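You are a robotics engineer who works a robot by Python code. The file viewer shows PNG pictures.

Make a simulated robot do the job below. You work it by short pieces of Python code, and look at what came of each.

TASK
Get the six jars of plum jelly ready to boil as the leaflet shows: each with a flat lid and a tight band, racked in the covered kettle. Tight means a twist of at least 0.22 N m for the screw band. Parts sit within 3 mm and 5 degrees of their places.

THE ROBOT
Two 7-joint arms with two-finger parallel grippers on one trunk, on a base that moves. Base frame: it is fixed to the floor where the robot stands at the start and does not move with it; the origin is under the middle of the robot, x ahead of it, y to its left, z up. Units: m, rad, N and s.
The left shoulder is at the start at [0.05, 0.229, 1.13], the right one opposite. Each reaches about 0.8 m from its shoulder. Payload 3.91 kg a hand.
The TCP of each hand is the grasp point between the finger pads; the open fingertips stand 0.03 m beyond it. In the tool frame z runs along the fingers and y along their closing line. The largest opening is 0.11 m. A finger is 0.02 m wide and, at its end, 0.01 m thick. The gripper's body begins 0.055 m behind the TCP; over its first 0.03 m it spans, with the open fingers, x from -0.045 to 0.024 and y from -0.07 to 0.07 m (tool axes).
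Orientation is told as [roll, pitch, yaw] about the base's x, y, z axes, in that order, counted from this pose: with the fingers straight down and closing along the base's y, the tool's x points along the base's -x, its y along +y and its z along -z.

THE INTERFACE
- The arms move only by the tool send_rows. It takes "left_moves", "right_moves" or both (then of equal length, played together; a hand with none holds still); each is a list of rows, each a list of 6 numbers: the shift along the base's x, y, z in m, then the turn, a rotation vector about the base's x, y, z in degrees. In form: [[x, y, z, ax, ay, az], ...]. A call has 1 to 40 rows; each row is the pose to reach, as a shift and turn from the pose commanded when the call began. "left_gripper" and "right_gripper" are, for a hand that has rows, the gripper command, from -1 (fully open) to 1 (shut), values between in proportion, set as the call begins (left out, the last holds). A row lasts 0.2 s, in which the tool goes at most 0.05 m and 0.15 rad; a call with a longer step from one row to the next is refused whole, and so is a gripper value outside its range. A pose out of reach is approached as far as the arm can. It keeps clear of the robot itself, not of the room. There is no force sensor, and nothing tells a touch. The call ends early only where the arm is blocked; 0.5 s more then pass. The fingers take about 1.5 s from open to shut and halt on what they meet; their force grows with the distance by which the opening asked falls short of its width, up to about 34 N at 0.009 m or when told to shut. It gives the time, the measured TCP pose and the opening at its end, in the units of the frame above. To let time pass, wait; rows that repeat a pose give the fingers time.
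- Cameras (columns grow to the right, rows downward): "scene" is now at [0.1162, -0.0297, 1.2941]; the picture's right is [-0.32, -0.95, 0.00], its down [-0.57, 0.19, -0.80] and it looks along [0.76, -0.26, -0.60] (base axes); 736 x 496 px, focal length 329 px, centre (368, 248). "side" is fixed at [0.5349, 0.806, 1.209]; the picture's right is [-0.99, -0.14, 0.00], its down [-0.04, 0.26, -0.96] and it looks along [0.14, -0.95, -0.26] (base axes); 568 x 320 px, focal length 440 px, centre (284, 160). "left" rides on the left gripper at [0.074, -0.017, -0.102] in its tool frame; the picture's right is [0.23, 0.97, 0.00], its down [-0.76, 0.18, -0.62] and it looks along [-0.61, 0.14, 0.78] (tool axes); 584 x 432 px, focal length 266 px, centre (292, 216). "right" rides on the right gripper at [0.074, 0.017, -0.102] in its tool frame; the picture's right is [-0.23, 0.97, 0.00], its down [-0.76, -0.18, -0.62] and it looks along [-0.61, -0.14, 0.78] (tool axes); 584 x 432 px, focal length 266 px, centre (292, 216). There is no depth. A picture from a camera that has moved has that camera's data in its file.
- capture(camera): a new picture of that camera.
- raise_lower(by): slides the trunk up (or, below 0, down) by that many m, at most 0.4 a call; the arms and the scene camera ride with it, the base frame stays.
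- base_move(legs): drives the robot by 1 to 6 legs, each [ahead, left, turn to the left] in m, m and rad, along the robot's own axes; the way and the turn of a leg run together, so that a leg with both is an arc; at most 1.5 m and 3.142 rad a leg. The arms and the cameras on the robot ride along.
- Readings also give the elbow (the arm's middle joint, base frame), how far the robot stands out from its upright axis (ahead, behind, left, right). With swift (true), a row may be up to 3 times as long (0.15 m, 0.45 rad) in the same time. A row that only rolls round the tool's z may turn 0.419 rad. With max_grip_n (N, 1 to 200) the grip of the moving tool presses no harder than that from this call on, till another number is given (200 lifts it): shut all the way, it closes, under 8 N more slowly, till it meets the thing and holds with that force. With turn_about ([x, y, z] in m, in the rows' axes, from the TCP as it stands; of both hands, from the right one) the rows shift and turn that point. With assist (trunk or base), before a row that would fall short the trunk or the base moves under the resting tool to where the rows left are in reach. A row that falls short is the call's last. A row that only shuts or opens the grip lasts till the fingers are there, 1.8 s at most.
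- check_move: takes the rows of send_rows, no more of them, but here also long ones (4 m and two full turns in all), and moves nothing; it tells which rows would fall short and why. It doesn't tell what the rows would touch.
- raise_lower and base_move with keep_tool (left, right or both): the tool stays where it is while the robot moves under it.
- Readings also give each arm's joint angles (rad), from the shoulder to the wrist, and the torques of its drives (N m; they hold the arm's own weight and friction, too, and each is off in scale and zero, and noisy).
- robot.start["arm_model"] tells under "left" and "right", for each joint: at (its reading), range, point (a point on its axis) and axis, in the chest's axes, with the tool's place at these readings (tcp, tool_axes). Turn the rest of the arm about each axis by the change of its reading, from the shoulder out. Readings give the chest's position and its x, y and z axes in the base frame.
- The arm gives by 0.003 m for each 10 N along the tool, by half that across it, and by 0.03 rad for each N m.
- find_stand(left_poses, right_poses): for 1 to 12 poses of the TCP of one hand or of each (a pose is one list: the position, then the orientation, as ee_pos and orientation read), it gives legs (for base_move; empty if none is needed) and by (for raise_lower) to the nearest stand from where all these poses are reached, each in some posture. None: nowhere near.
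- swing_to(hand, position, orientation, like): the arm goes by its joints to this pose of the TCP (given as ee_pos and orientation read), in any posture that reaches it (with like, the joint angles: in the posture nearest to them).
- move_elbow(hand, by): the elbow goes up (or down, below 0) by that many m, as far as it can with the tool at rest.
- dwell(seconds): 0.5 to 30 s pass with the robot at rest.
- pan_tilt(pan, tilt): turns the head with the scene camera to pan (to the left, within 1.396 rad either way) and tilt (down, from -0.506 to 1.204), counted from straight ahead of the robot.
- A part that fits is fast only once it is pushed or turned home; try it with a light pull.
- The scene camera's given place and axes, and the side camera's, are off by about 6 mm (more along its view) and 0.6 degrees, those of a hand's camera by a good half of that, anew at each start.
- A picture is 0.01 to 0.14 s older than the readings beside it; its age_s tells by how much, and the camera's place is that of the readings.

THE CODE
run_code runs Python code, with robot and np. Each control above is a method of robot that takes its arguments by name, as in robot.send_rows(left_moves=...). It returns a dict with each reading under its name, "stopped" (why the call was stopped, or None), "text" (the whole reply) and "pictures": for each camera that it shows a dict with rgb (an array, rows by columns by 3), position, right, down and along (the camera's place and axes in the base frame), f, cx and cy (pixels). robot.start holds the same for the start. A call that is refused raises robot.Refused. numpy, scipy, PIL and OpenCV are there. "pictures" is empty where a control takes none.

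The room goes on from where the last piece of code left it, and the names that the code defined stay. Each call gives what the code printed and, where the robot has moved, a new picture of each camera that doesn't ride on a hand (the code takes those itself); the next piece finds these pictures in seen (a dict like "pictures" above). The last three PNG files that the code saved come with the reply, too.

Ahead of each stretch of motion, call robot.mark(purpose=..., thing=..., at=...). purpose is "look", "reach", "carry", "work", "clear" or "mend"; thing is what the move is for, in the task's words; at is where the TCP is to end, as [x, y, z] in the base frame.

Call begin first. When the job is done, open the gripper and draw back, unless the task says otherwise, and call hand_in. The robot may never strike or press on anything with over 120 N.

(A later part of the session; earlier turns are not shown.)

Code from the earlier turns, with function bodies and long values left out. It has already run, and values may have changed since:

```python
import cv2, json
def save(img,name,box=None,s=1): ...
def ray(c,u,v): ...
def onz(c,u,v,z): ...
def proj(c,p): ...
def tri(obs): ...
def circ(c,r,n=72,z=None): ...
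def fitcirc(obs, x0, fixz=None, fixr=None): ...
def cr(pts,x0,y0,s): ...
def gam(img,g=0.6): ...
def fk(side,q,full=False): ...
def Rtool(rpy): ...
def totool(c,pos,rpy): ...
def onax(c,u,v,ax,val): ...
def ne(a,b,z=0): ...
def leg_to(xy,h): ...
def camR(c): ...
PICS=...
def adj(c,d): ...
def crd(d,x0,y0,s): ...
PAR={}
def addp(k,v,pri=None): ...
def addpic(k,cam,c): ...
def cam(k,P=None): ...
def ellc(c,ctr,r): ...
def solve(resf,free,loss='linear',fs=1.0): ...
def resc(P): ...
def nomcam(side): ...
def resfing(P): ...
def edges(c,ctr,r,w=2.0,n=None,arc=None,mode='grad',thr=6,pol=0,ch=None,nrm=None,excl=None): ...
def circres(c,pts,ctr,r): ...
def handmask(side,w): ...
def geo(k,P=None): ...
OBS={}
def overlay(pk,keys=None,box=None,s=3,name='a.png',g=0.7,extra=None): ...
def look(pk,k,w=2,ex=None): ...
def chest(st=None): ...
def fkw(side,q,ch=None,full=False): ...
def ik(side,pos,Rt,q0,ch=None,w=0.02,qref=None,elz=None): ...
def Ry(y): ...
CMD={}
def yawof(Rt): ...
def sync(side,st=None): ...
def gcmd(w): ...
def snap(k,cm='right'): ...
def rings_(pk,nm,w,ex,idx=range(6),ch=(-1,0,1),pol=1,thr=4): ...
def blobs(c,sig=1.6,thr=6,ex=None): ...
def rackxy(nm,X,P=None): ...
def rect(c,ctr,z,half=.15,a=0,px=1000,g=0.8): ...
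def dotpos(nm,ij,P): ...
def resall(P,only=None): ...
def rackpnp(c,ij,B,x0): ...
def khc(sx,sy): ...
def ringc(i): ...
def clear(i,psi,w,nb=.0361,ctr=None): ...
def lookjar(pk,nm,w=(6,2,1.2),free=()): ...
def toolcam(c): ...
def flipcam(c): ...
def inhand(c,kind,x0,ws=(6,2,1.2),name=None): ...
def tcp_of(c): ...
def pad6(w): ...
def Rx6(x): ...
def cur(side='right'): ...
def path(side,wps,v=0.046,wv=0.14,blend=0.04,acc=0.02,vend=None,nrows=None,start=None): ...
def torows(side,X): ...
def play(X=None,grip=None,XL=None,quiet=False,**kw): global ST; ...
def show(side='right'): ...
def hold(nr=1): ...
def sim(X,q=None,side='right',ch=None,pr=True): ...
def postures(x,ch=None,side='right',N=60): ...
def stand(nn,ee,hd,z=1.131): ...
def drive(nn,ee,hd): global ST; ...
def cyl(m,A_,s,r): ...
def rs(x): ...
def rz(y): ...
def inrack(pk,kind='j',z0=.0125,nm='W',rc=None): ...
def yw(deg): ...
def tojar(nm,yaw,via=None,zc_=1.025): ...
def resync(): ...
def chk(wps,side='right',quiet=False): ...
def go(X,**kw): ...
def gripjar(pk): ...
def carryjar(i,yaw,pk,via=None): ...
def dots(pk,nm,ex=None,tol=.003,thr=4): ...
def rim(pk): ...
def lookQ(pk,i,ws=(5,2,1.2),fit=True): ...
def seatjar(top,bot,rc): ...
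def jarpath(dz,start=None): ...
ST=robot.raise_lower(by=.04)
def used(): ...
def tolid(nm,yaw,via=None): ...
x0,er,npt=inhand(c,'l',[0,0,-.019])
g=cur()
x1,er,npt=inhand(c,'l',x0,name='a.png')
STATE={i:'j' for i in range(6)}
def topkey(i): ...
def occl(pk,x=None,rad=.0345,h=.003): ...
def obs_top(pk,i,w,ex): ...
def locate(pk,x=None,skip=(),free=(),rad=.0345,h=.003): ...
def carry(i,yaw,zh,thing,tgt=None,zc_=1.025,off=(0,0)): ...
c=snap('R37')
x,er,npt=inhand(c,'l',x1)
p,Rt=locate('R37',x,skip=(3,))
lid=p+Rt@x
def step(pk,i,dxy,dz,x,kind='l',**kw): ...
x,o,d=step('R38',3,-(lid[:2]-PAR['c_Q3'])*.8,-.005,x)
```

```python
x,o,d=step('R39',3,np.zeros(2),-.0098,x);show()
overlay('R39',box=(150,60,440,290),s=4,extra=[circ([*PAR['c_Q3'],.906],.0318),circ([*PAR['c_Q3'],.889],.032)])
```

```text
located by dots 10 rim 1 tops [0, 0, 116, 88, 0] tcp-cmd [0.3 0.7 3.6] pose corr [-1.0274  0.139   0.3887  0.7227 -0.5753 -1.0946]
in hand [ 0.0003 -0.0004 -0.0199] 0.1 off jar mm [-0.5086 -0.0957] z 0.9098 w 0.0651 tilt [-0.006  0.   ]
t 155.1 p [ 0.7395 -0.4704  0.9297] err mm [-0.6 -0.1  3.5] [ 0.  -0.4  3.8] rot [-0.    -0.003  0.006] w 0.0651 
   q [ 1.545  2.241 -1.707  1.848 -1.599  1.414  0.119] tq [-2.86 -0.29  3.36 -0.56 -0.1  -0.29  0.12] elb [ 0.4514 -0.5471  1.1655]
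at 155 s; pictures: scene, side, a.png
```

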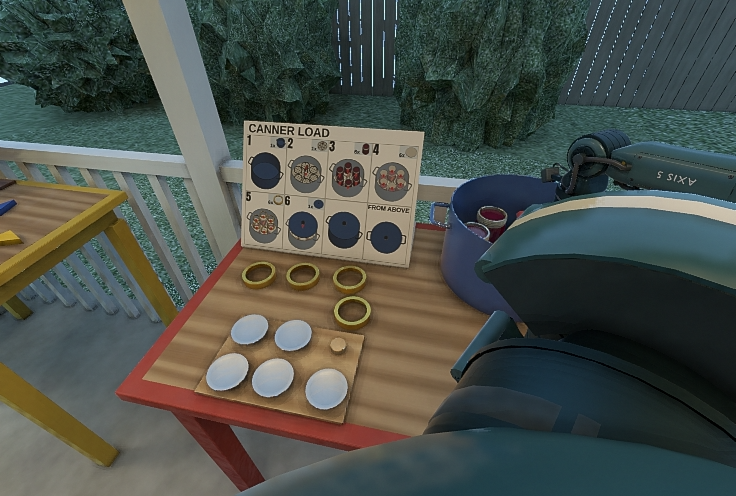

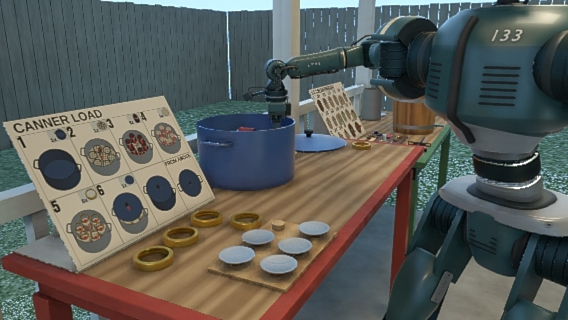

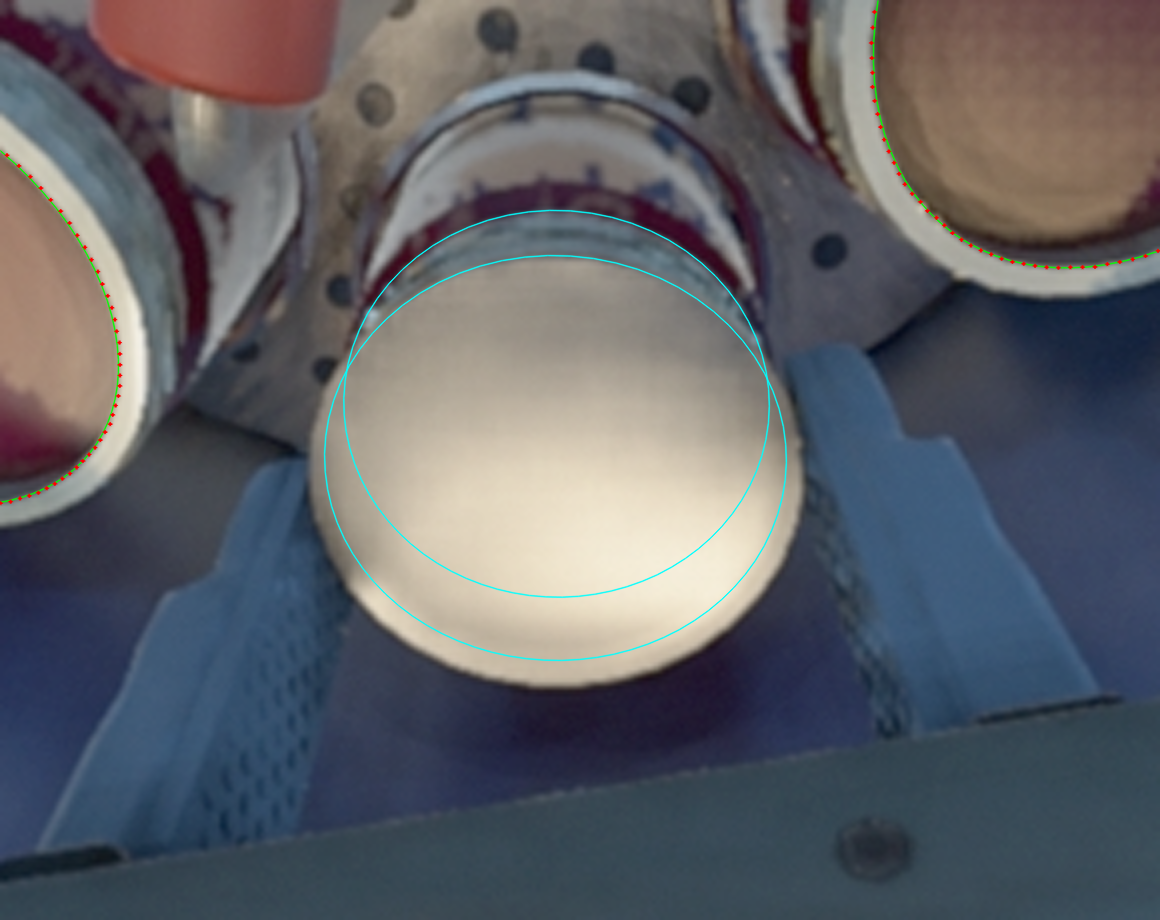

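```python
def release_lid(i,pk,x):
    g=cur();robot.mark(purpose='clear',thing='flat lid on its jar',at=[float(g[0]),float(g[1]),1.025])
    g[2]+=.0015;play(np.array([g]),grip=gcmd(.075),quiet=True)
    if ST['right_width']<.073: play(hold(1),grip=gcmd(.075),quiet=True)
    c=snap(pk);x,er,npt=inhand(c,'l',x,ws=(4,1.5));p,Rt=locate(pk,x,skip=(i,));o=p+Rt@x
    print('released: lid off jar mm',(o[:2]-PAR['c_Q%d'%i])*1e3,'z',round(o[2],4),er,npt,'w',ST['right_width'])
    STATE[i]='l';addp('c_N%d'%i,o[:2]);return o
o=release_lid(3,'R40',x);PAR['z_N']=np.array([o[2]])
ZL=.8435
def griplid(pk):
    c=snap(pk);x,er,npt=inhand(c,'l',[0,0,-.02],ws=(6,2,1.2));print('lid in hand frame',x,er,npt)
    assert npt>60 and er<.4 and np.abs(x[:2]).max()<.005 and abs(x[2]+.02)<.003
    g=cur()
    if np.abs(x[:2]).max()>.0012: g[:2]+=(rz(g[3])@x)[:2]*.7
    play(np.array([g]),grip=1,max_grip_n=12,quiet=True)
    if ST['right_width']>.068: play(hold(1),grip=1,quiet=True)
    assert .063<ST['right_width']<.068
    c=snap(pk+'g');x,er,npt=inhand(c,'l',x,ws=(4,1.5));print('gripped',x,er,ST['right_width']);return x
X=tolid('lC',yw(-135));print(len(X));go(X,grip=gcmd(.078));x=griplid('R41')
carry(1,yw(-105),.941,'flat lid onto its jar',off=x)
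def hoverlid(pk,i,x,free=()):
    c=snap(pk);x,er,npt=inhand(c,'l',x);assert er<.4 and npt>50 and ST['right_width']>.063
    p,Rt=locate(pk,x,skip=(i,),free=free);o=p+Rt@x;d=o[:2]-PAR['c_Q%d'%i];print('lid in hand',x,er,'off jar mm',d*1e3,round(o[2],4))
    overlay(pk,s=2,extra=[circ([*PAR['c_Q%d'%i],.906],.0318),circ([*PAR['c_Q%d'%i],.889],.032)]);return x,o,d
x,o,d=hoverlid('R42',1,x,free=(0,));print('Q0',(PAR['c_Q0']-ringc(0))*1e3)
```

```text
located by dots 9 rim 1 tops [0, 0, 117, 88, 0] tcp-cmd [ 0.3 -0.2  0.9] pose corr [-0.4855  0.1216 -0.4806 -0.2212 -0.0285 -1.496 ]
released: lid off jar mm [-0.3914 -0.5382] z 0.9057 0.08 100 w 0.0747
19
t 159.9 p [ 0.5931 -0.0451  0.8446] err mm [ 1.2 -0.4  1.1] [-0.2  0.7  0.4] rot [-0.001  0.    -0.001] w 0.078 
   q [ 1.211  0.995 -1.698  2.276 -2.005  1.381  1.59 ] tq [ 8.6   2.23  4.55  1.34 -0.05 -0.14  0.03] elb [ 0.7134 -0.3133  1.1015]
lid in hand frame [ 0.0015 -0.0001 -0.0206] 0.17 108
gripped [ 0.0003 -0.0002 -0.0202] 0.13 0.0651
rows 20
t 165.4 p [ 0.8528 -0.3705  0.941 ] err mm [-0.7 -0.7  0. ] [ 0.8 -0.5  0.4] rot [ 0.001  0.    -0.001] w 0.0651 
   q [ 1.403  1.785 -1.548  1.588 -1.536  1.429 -0.469] tq [ 3.37  2.78  6.11 -0.5  -0.06 -0.14  0.1 ] elb [ 0.5856 -0.498   1.171 ]
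  located by dots 7 rim 38 tops [61, 0, 0, 0, 0] tcp-cmd [-1.   0.2 -0.9] pose corr [-0.3427  0.1046 -0.1545  0.2111  0.8345  0.1597]
lid in hand [ 0.0004 -0.0002 -0.0202] 0.13 off jar mm [-1.0926  0.1942] 0.9199
Q0 [0.3056 0.9043]
at 165 s; pictures: scene, side, a.png
```

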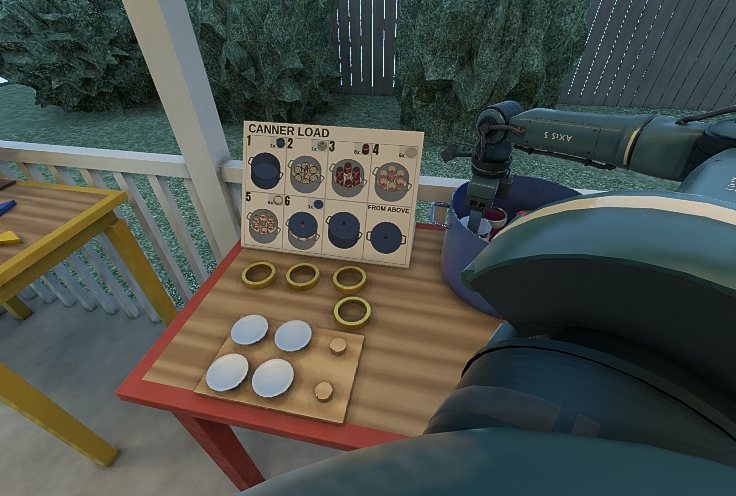

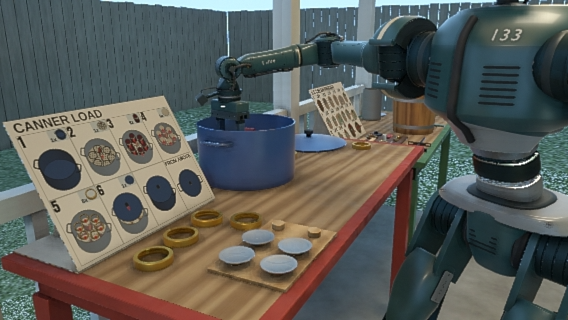

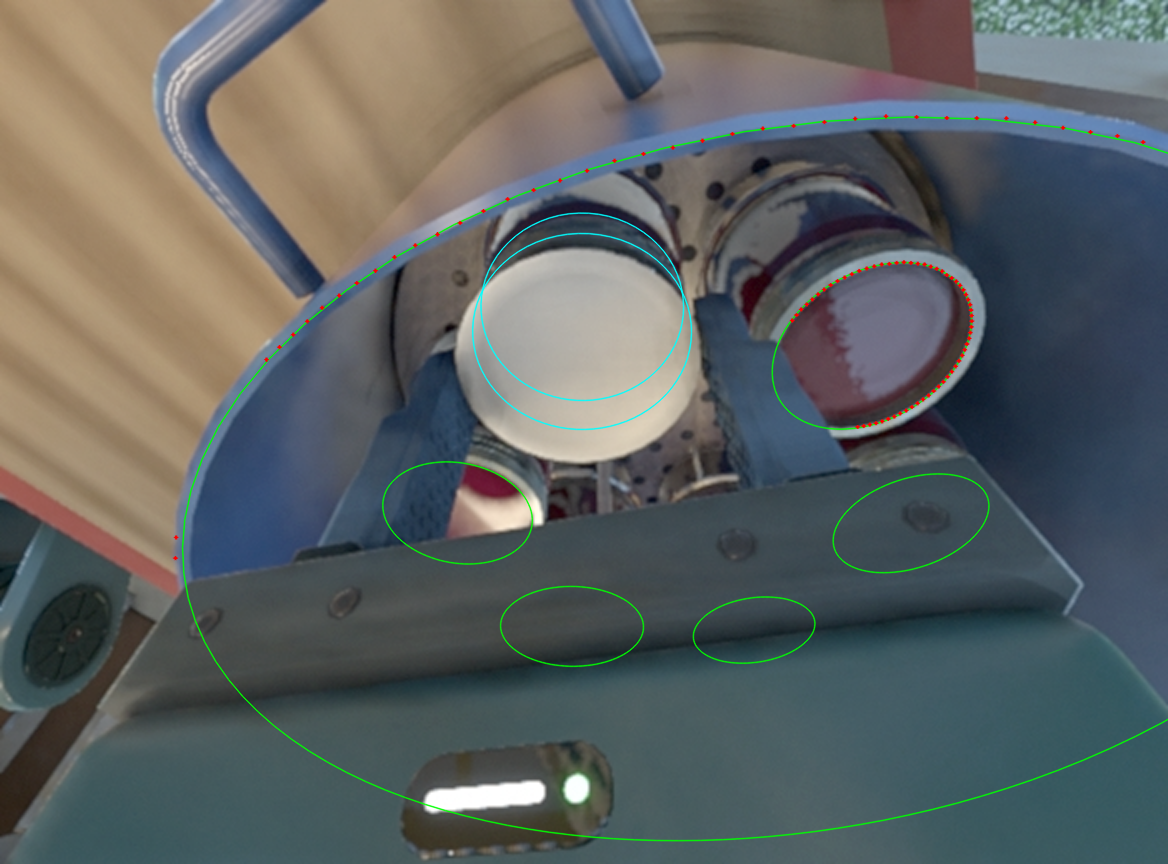

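```python
overlay('R42',box=(250,30,510,150),s=5,g=.9)
overlay('R40',box=(150,60,440,290),s=4,name='b.png',extra=[circ([*PAR['c_Q3'],.906],.0318),circ([*PAR['c_Q3'],.889],.032)])
c=cam('R42');print(np.hypot(*(c['position'][:2]-PAR['c_K'])),c['position'])
```

```text
0.15820146101448845 [ 0.9089 -0.3181  1.0447]
at 165 s; pictures: a.png, b.png
```

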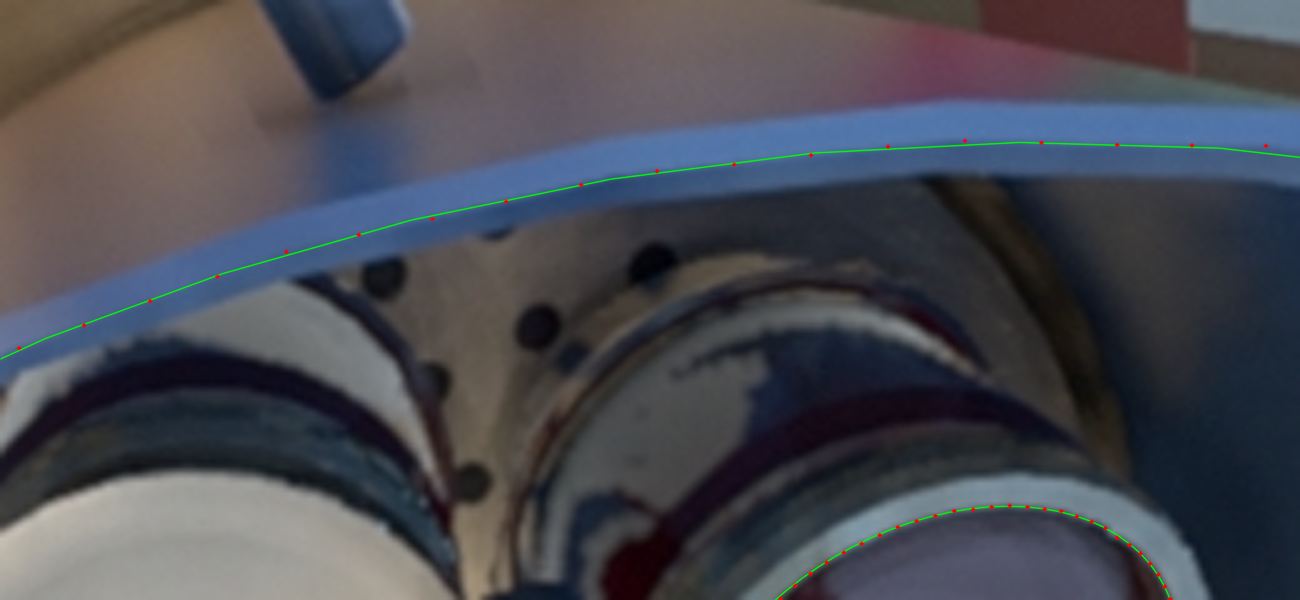

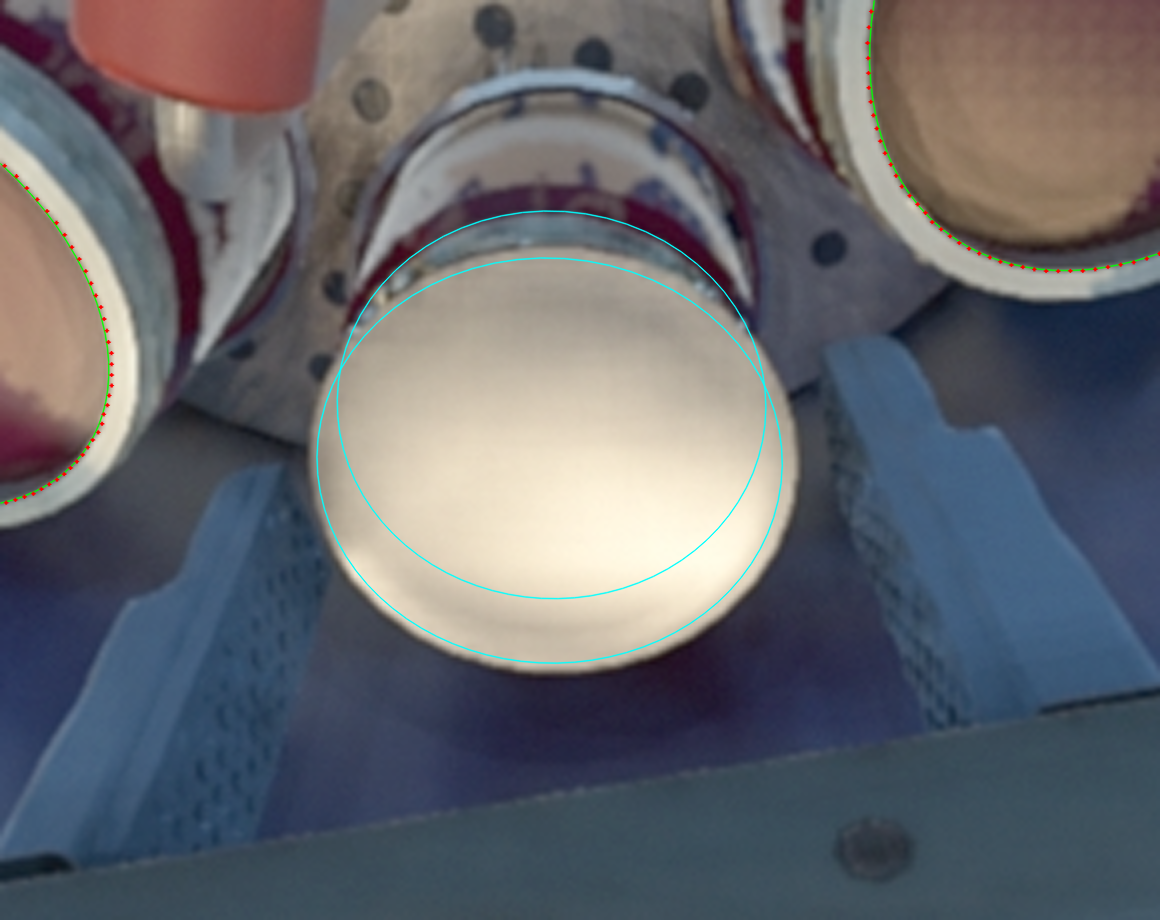

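```python
def setlid(i,pk,x,o,d):
    if np.linalg.norm(d)>.0005:
        x,o,d=step(pk+'a',i,-d*.75,.9168-o[2],x)
    x,o,d=step(pk+'b',i,-d*.5 if np.linalg.norm(d)>.0003 else np.zeros(2),.9088-o[2],x)
    assert np.linalg.norm(d)<.0013,'lid off'
    return release_lid(i,pk+'c',x)
def release_lid(i,pk,x):
    g=cur();robot.mark(purpose='clear',thing='flat lid on its jar',at=[float(g[0]),float(g[1]),1.025])
    play(hold(1),grip=gcmd(.075),quiet=True)
    if ST['right_width']<.073: play(hold(1),grip=gcmd(.075),quiet=True)
    c=snap(pk);x,er,npt=inhand(c,'l',x-[0,0,.002],ws=(5,2,1.2));p,Rt=locate(pk,x,skip=(i,));o=p+Rt@x
    print('released: lid off jar mm',(o[:2]-PAR['c_Q%d'%i])*1e3,'z',round(o[2],4),er,npt,'w',ST['right_width'])
    overlay(pk,box=(150,60,440,290),s=3,name='b.png',extra=[circ([*PAR['c_Q%d'%i],.906],.0318),circ([*PAR['c_Q%d'%i],.889],.032)])
    STATE[i]='l';addp('c_N%d'%i,o[:2]);return o
setlid(1,'R43',x,o,d)
X=tolid('lE',yw(-125));print(len(X));go(X,grip=gcmd(.078));x=griplid('R44')
carry(4,yw(-100),.941,'flat lid onto its jar',off=x)
x,o,d=hoverlid('R45',4,x)
```

```text
located by dots 5 rim 34 tops [48, 0, 0, 0, 0] tcp-cmd [-1.   1.3  0.6] pose corr [-1.1035  1.3896  0.055  -1.789   0.0146  1.7912]
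in hand [ 0.0004 -0.0003 -0.0203] 0.13 off jar mm [-0.2797  1.0223] z 0.9182 w 0.0651 tilt [-0.001  0.   ]
  located by dots 6 rim 38 tops [63, 0, 0, 0, 0] tcp-cmd [-0.2  1.   1.5] pose corr [-1.1911  0.4237  0.8669  1.4149 -0.3294 -1.058 ]
in hand [ 0.0004 -0.0003 -0.0202] 0.1 off jar mm [0.5947 0.3539] z 0.9098 w 0.0651 tilt [-0.001 -0.004]
  located by dots 8 rim 38 tops [41, 0, 0, 0, 0] tcp-cmd [ 0.7  1.7 -0. ] pose corr [-0.5293  0.1204 -0.5637 -1.4611  0.128   0.6131]
released: lid off jar mm [0.8453 0.6951] z 0.906 0.14 103 w 0.075
18
t 171.8 p [0.7024 0.0118 0.8431] err mm [ 2.6 -0.6 -0.4] [ 2.  -1.8 -0.4] rot [-0.002  0.004  0.006] w 0.0781 
   q [ 1.258  0.895 -1.606  1.838 -1.833  1.358  1.049] tq [11.47  1.28  5.43  0.45 -0.15 -0.15  0.05] elb [ 0.7187 -0.2805  1.1022]
lid in hand frame [ 0.0023 -0.0019 -0.0199] 0.12 103
gripped [-0.0005 -0.0003 -0.0195] 0.12 0.0646
rows 23
t 177.8 p [ 0.7998 -0.5356  0.9409] err mm [ 2.4 -2.3 -0.1] [ 0.6 -3.5  0.1] rot [ 0.002 -0.     0.   ] w 0.0643 
   q [ 1.616  2.091 -1.705  1.449 -1.58   1.471 -0.997] tq [-2.32 -0.04  6.28 -0.32 -0.08 -0.08  0.09] elb [ 0.5019 -0.5375  1.1585]
  located by dots 10 rim 6 tops [0, 0, 24, 118, 71] tcp-cmd [ 0.6 -0.1 -0.1] pose corr [-0.0269 -0.7144 -0.6673  0.7057 -0.1185 -1.2175]
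lid in hand [-0.0003 -0.0003 -0.0218] 0.08 off jar mm [ 0.5772 -0.148 ] 0.9191
at 178 s; pictures: scene, side, b.png, a.png
```

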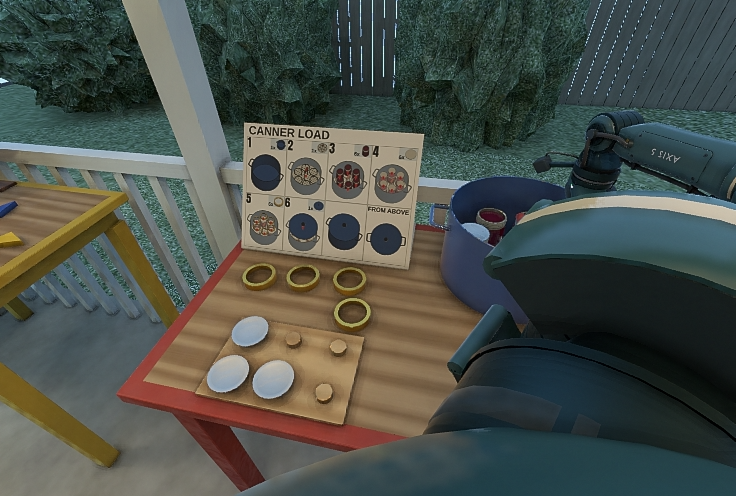

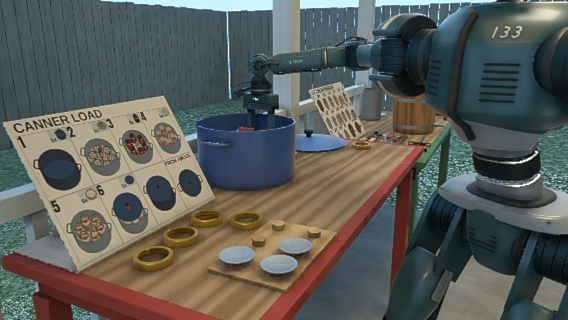

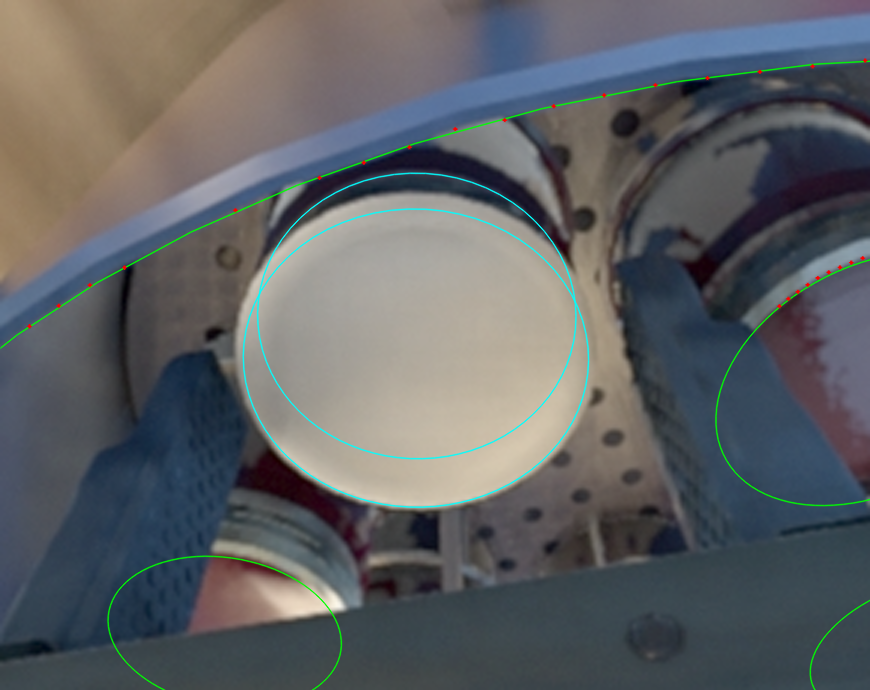

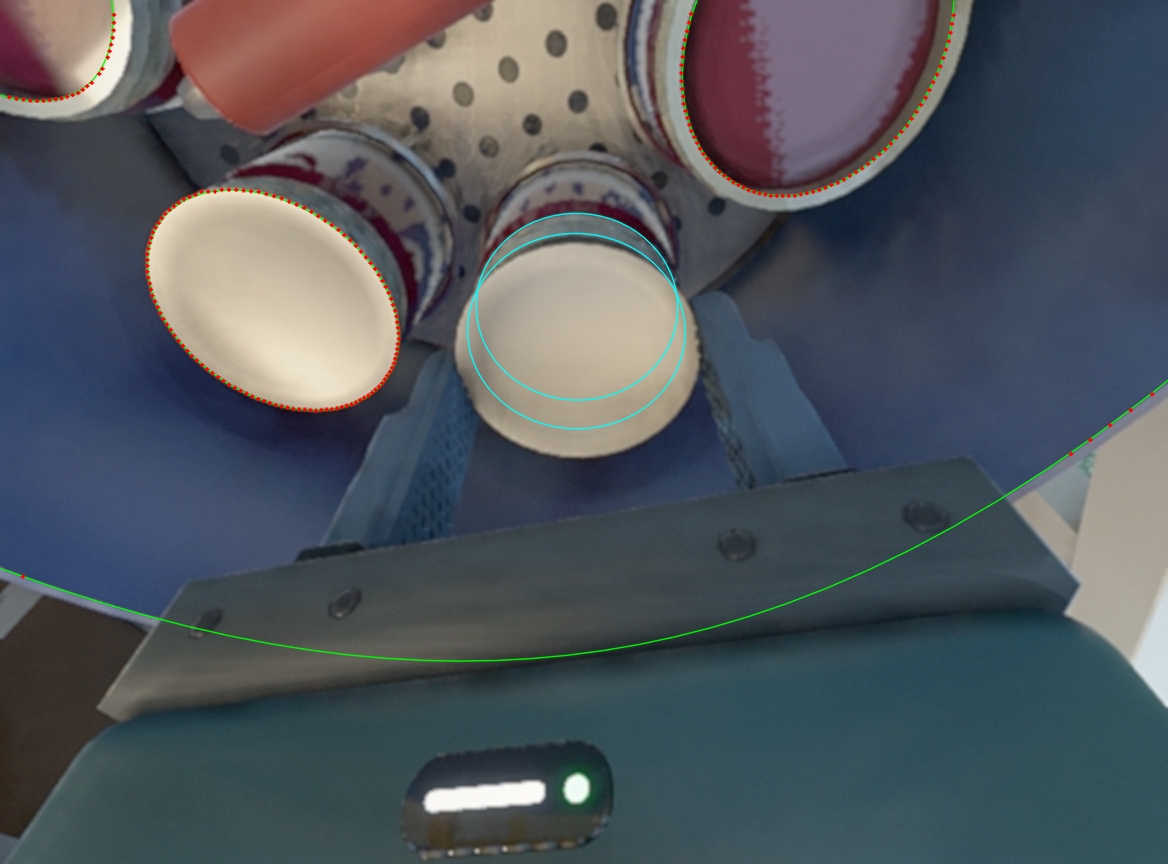

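```python
def setlid(i,pk,x,o,d):
    if np.linalg.norm(d)>.0007:
        x,o,d=step(pk+'a',i,-d*.6,.906+.002+.0286+x[2]-o[2],x)
    x,o,d=step(pk+'b',i,-d*.5 if np.linalg.norm(d)>.0003 else np.zeros(2),.9088-o[2],x)
    assert np.linalg.norm(d)<.0013,'lid off'
    return release_lid(i,pk+'c',x)
setlid(4,'R46',x,o,d)
ZL=.8405
def griplid(pk):
    c=snap(pk);x,er,npt=inhand(c,'l',[0,0,-.017],ws=(6,2,1.2));print('lid in hand frame',x,er,npt)
    assert npt>60 and er<.4 and np.abs(x[:2]).max()<.005 and abs(x[2]+.017)<.003
    g=cur()
    if np.abs(x[:2]).max()>.0012: g[:2]+=(rz(g[3])@x)[:2]*.6
    play(np.array([g]),grip=1,max_grip_n=12,quiet=True)
    if ST['right_width']>.068: play(hold(1),grip=1,quiet=True)
    assert .063<ST['right_width']<.068
    c=snap(pk+'g');x,er,npt=inhand(c,'l',x,ws=(4,1.5));print('gripped',x,er,ST['right_width']);return x
X=tolid('lD',yw(-135));print(len(X));go(X,grip=gcmd(.078));x=griplid('R47')
carry(0,yw(-140),.941,'flat lid onto its jar',off=x)
x,o,d=hoverlid('R48',0,x)
```

```text
located by dots 10 rim 3 tops [0, 0, 18, 120, 73] tcp-cmd [0.6 0.6 4.9] pose corr [-0.6795  0.0306 -1.2414  0.1174 -0.7193 -2.0054]
in hand [-0.0002 -0.0003 -0.022 ] 0.07 off jar mm [0.2087 0.4843] z 0.9136 w 0.0642 tilt [-0.002 -0.001]
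  located by dots 11 rim 2 tops [0, 0, 20, 103, 74] tcp-cmd [ 1.1  1.4 -0.1] pose corr [ 0.2326  0.8196 -0.9582 -0.7968  0.722  -0.8213]
released: lid off jar mm [0.2243 0.6236] z 0.9061 0.09 105 w 0.0752
23
t 184.7 p [0.7235 0.091  0.8414] err mm [-0.1 -1.6  0.9] [-1.5 -1.4 -0. ] rot [-0.002  0.004  0.002] w 0.0781 
   q [ 1.274  0.642 -1.573  1.518 -1.798  1.382  1.148] tq [14.02  0.72  5.69  0.8  -0.17 -0.12  0.12] elb [ 0.7179 -0.2045  1.0923]
lid in hand frame [-0.0005 -0.0013 -0.0182] 0.14 104
gripped [ 0.0005 -0.0003 -0.0177] 0.11 0.065
rows 23
t 191.1 p [ 0.9104 -0.435   0.9415] err mm [ 0.9 -0.7  0.5] [0.  0.3 1.2] rot [0.003 0.    0.004] w 0.065 
   q [ 1.391  1.67  -1.536  1.171 -1.496  1.443 -0.168] tq [ 3.92  2.66  5.4  -1.1  -0.06 -0.09  0.09] elb [ 0.6143 -0.4784  1.1698]
  located by dots 4 rim 69 tops [38, 0, 0, 0, 20] tcp-cmd [0.6 0.2 0.1] pose corr [-0.1522  0.4314 -0.1468 -1.5595  0.5372  1.8025]
lid in hand [ 0.0006 -0.0003 -0.0175] 0.08 off jar mm [0.5558 0.1224] 0.9235
at 191 s; pictures: scene, side, b.png, a.png
```

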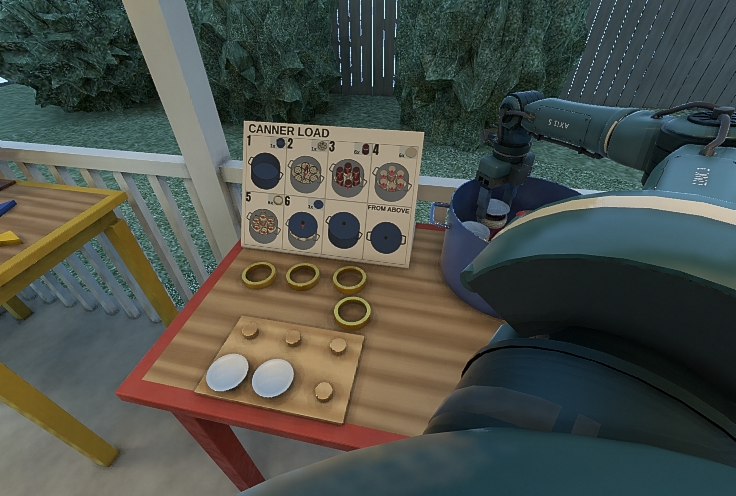

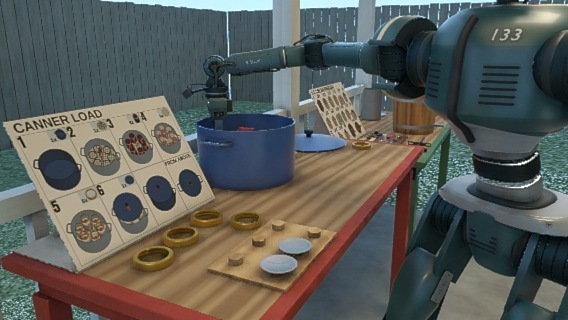

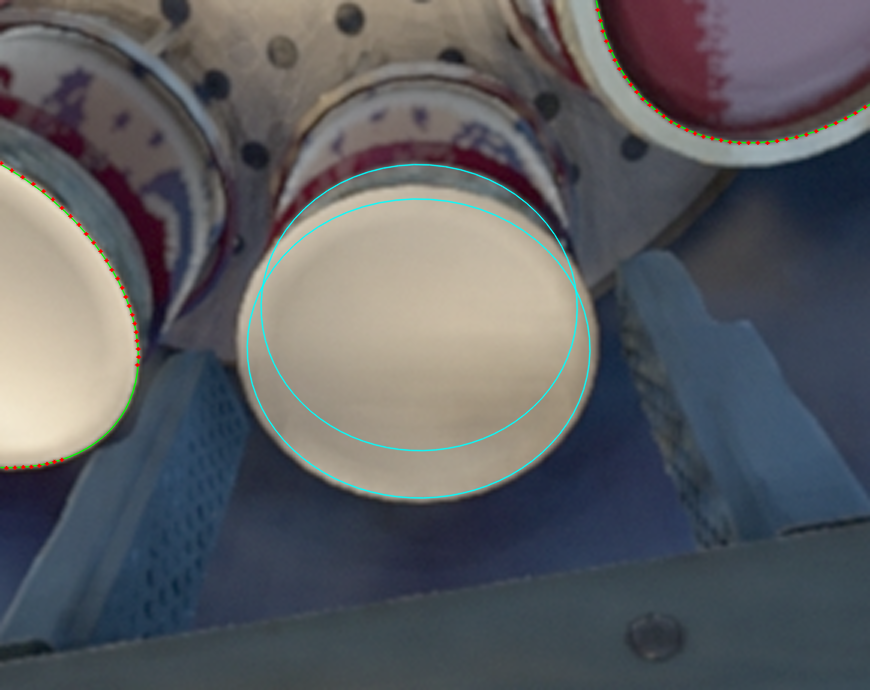

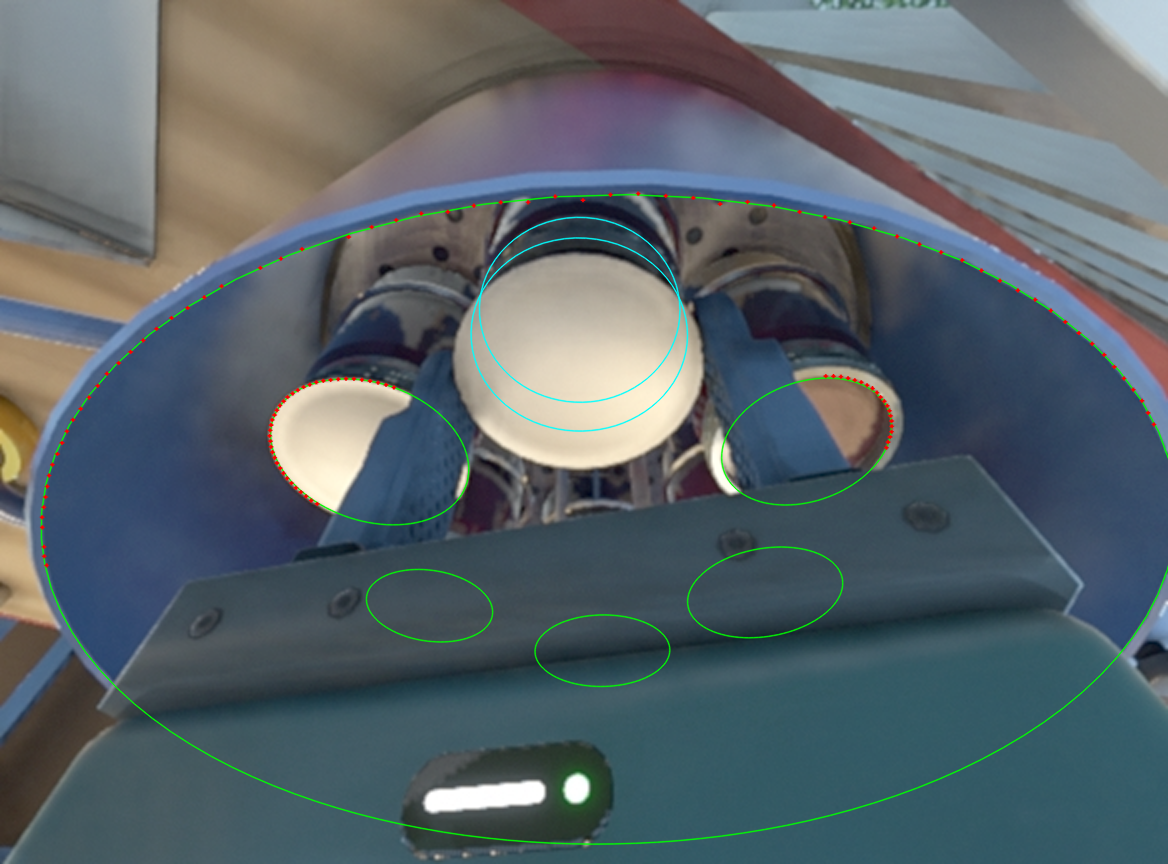

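```python
def setlid(i,pk,x,o,d):
    if np.linalg.norm(d)>.0007:
        x,o,d=step(pk+'a',i,-d*.6,.9375+x[2]-o[2],x)
    x,o,d=step(pk+'b',i,-d*.5 if np.linalg.norm(d)>.0003 else np.zeros(2),.9295+x[2]-o[2],x)
    assert np.linalg.norm(d)<.0013,'lid off'
    return release_lid(i,pk+'c',x)
setlid(0,'R49',x,o,d)
X=tolid('lB',yw(-55));print(len(X));go(X,grip=gcmd(.076));x=griplid('R50')
carry(5,yw(-35),.941,'flat lid onto its jar',off=x)
x,o,d=hoverlid('R51',5,x,free=(0,))
print('N0-Q0',(PAR['c_N0']-PAR['c_Q0'])*1e3)
```

```text
located by dots 5 rim 41 tops [38, 0, 0, 0, 14] tcp-cmd [ 0.9  0.6 -0.6] pose corr [-0.014  -0.3952 -0.05   -0.9506  0.7995  1.047 ]
in hand [ 0.0007 -0.0003 -0.0177] 0.07 off jar mm [0.4276 0.4772] z 0.9111 w 0.065 tilt [-0.002 -0.   ]
  located by dots 6 rim 43 tops [42, 0, 0, 0, 14] tcp-cmd [ 1.   1.4 -0.5] pose corr [ 0.8    -0.6218  0.4695 -0.3846  1.1574  1.717 ]
released: lid off jar mm [0.6592 0.6636] z 0.9057 0.11 106 w 0.0747
23
t 197.7 p [0.6211 0.0402 0.8412] err mm [-0.9 -0.7  0.7] [-1.2 -0.   0.5] rot [-0.004 -0.002  0.003] w 0.0762 
   q [ 1.272  0.747 -1.676  1.969 -1.899  1.382  0.12 ] tq [11.5   1.43  5.36  1.33 -0.16 -0.03  0.11] elb [ 0.7184 -0.236   1.0945]
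lid in hand frame [ 0.0014  0.001  -0.0179] 0.13 108
gripped [ 0.0003 -0.0002 -0.0178] 0.14 0.0643
rows 24
t 204.0 p [ 0.8822 -0.5155  0.9424] err mm [ 0.6 -0.1  1.4] [-0.6 -0.6  1.4] rot [-0.002  0.002  0.001] w 0.0641 
   q [ 1.47   1.791 -1.627  1.1   -1.482  1.445 -2.189] tq [ 1.61  1.52  5.32 -1.28 -0.03 -0.02  0.05] elb [ 0.583  -0.5004  1.1671]
  located by dots 8 rim 6 tops [79, 0, 0, 27, 120] tcp-cmd [-1.1  2.1  0.3] pose corr [-0.5973 -0.7365 -0.6683 -1.2256 -0.3636  1.3304]
lid in hand [ 0.0005 -0.0003 -0.0175] 0.09 off jar mm [-1.1441  1.7906] 0.9238
N0-Q0 [1.5983 1.0768]
at 204 s; pictures: scene, side, b.png, a.png
```

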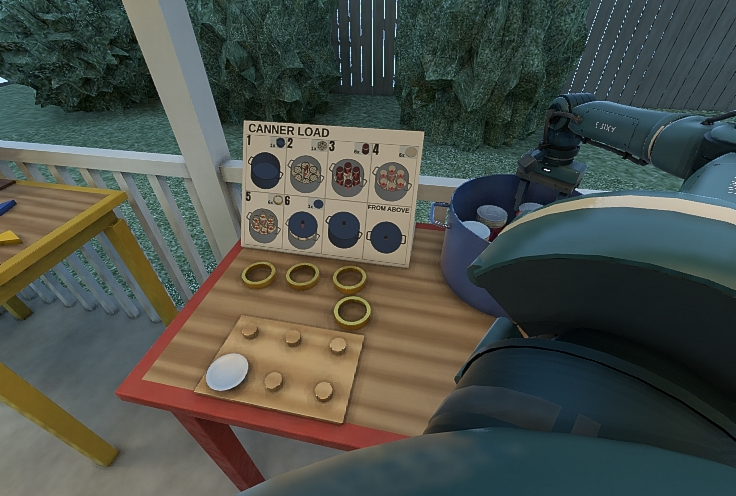

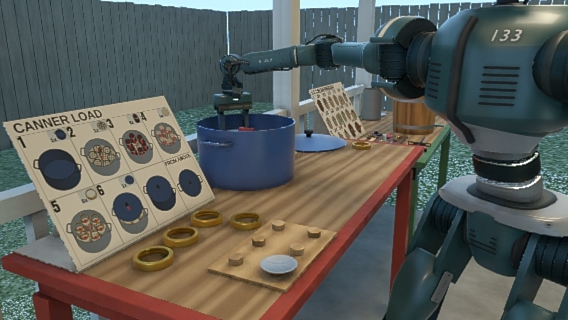

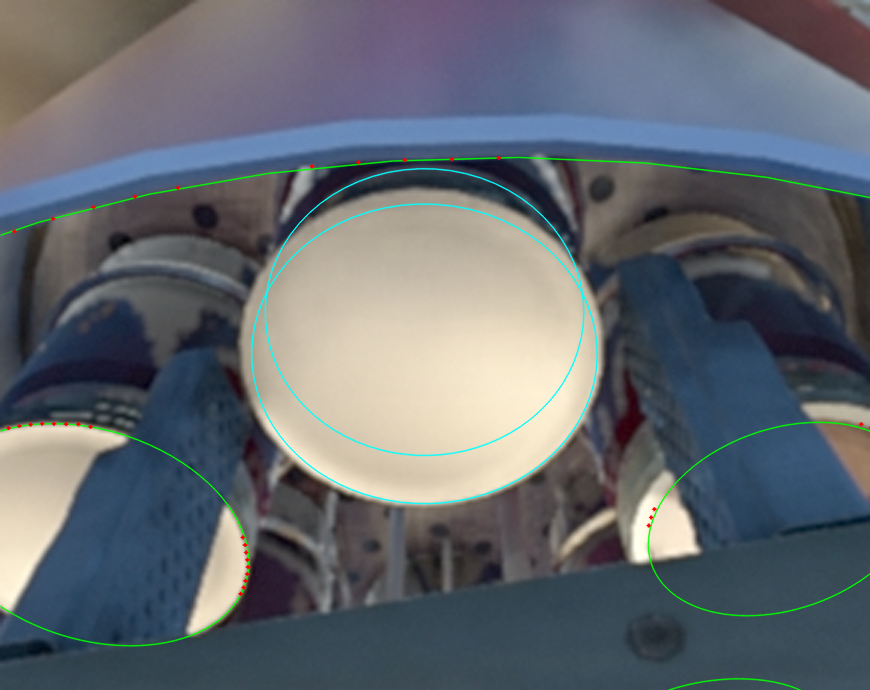

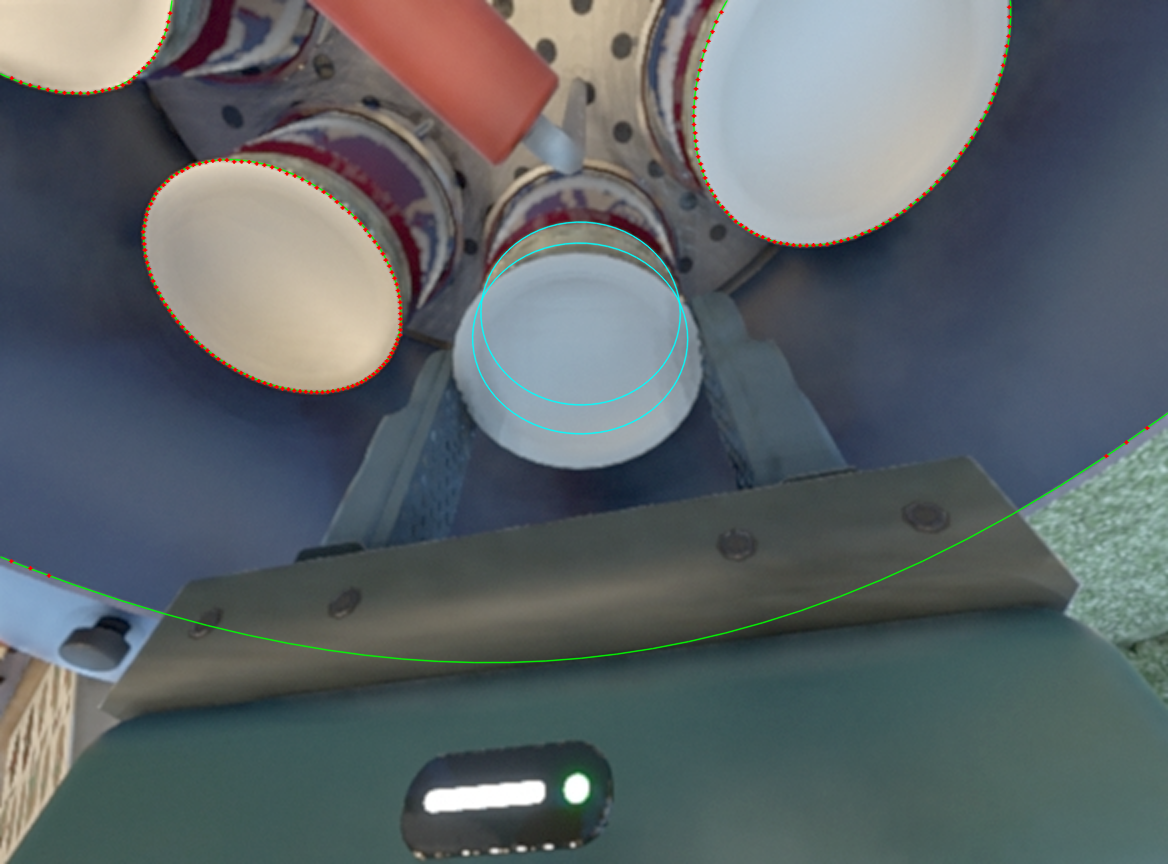

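```python
setlid(5,'R52',x,o,d)
X=tolid('lA',yw(-45));print(len(X));go(X,grip=gcmd(.076));x=griplid('R53')
carry(2,yw(-30),.941,'flat lid onto its jar',off=x)
x,o,d=hoverlid('R54',2,x)
```

```text
located by dots 8 rim 5 tops [76, 0, 0, 23, 120] tcp-cmd [0.3 2.1 1.1] pose corr [ 0.7603 -1.6229 -1.2665 -0.379   0.2025  0.7949]
in hand [ 0.0004 -0.0003 -0.0175] 0.08 off jar mm [0.9961 0.8493] z 0.9208 w 0.0641 tilt [ 0.002 -0.   ]
  located by dots 10 rim 3 tops [76, 0, 0, 23, 120] tcp-cmd [0.2 2.4 6.7] pose corr [-0.9784 -1.0398 -0.5073 -1.3915  0.1617  1.0287]
in hand [ 0.0005 -0.0003 -0.0176] 0.07 off jar mm [0.2851 0.433 ] z 0.9176 w 0.0639 tilt [0.007 0.01 ]
  located by dots 11 rim 2 tops [76, 0, 0, 23, 120] tcp-cmd [-0.8  1.9  6.3] pose corr [-0.6928 -0.5002 -0.8729 -0.4934 -0.5724  1.2005]
released: lid off jar mm [-3.007  -2.3961] z 0.9082 0.2 59 w 0.0752
24
t 211.6 p [0.6422 0.1161 0.8411] err mm [ 0.3 -0.1  0.6] [-1.2 -0.1  0. ] rot [-0.003 -0.     0.002] w 0.0751 
   q [ 1.309  0.538 -1.653  1.669 -1.82   1.382 -0.154] tq [13.93  0.74  5.89  0.94 -0.11 -0.13  0.08] elb [ 0.7118 -0.1678  1.0904]
lid in hand frame [ 0.0013  0.0005 -0.0176] 0.13 105
gripped [-0.0002 -0.0002 -0.0176] 0.14 0.0651
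rows 22
t 217.7 p [ 0.7669 -0.3872  0.9414] err mm [-0.5 -0.6  0.4] [-0.4 -0.2  0.3] rot [-0.005 -0.     0.   ] w 0.0651 
   q [ 1.574  2.059 -1.682  1.93  -1.616  1.473 -1.703] tq [-0.46 -0.1   5.99 -0.15 -0.12 -0.08  0.13] elb [ 0.5118 -0.5381  1.164 ]
  located by dots 5 rim 51 tops [0, 40, 29, 0, 0] tcp-cmd [-1.4  1.  -0.2] pose corr [ 0.3205 -0.3903 -0.4351  1.3862  0.2245 -1.156 ]
lid in hand [-0.0002 -0.0002 -0.0172] 0.15 off jar mm [-1.4941  0.9591] 0.9235
at 218 s; pictures: scene, side, b.png, a.png
```

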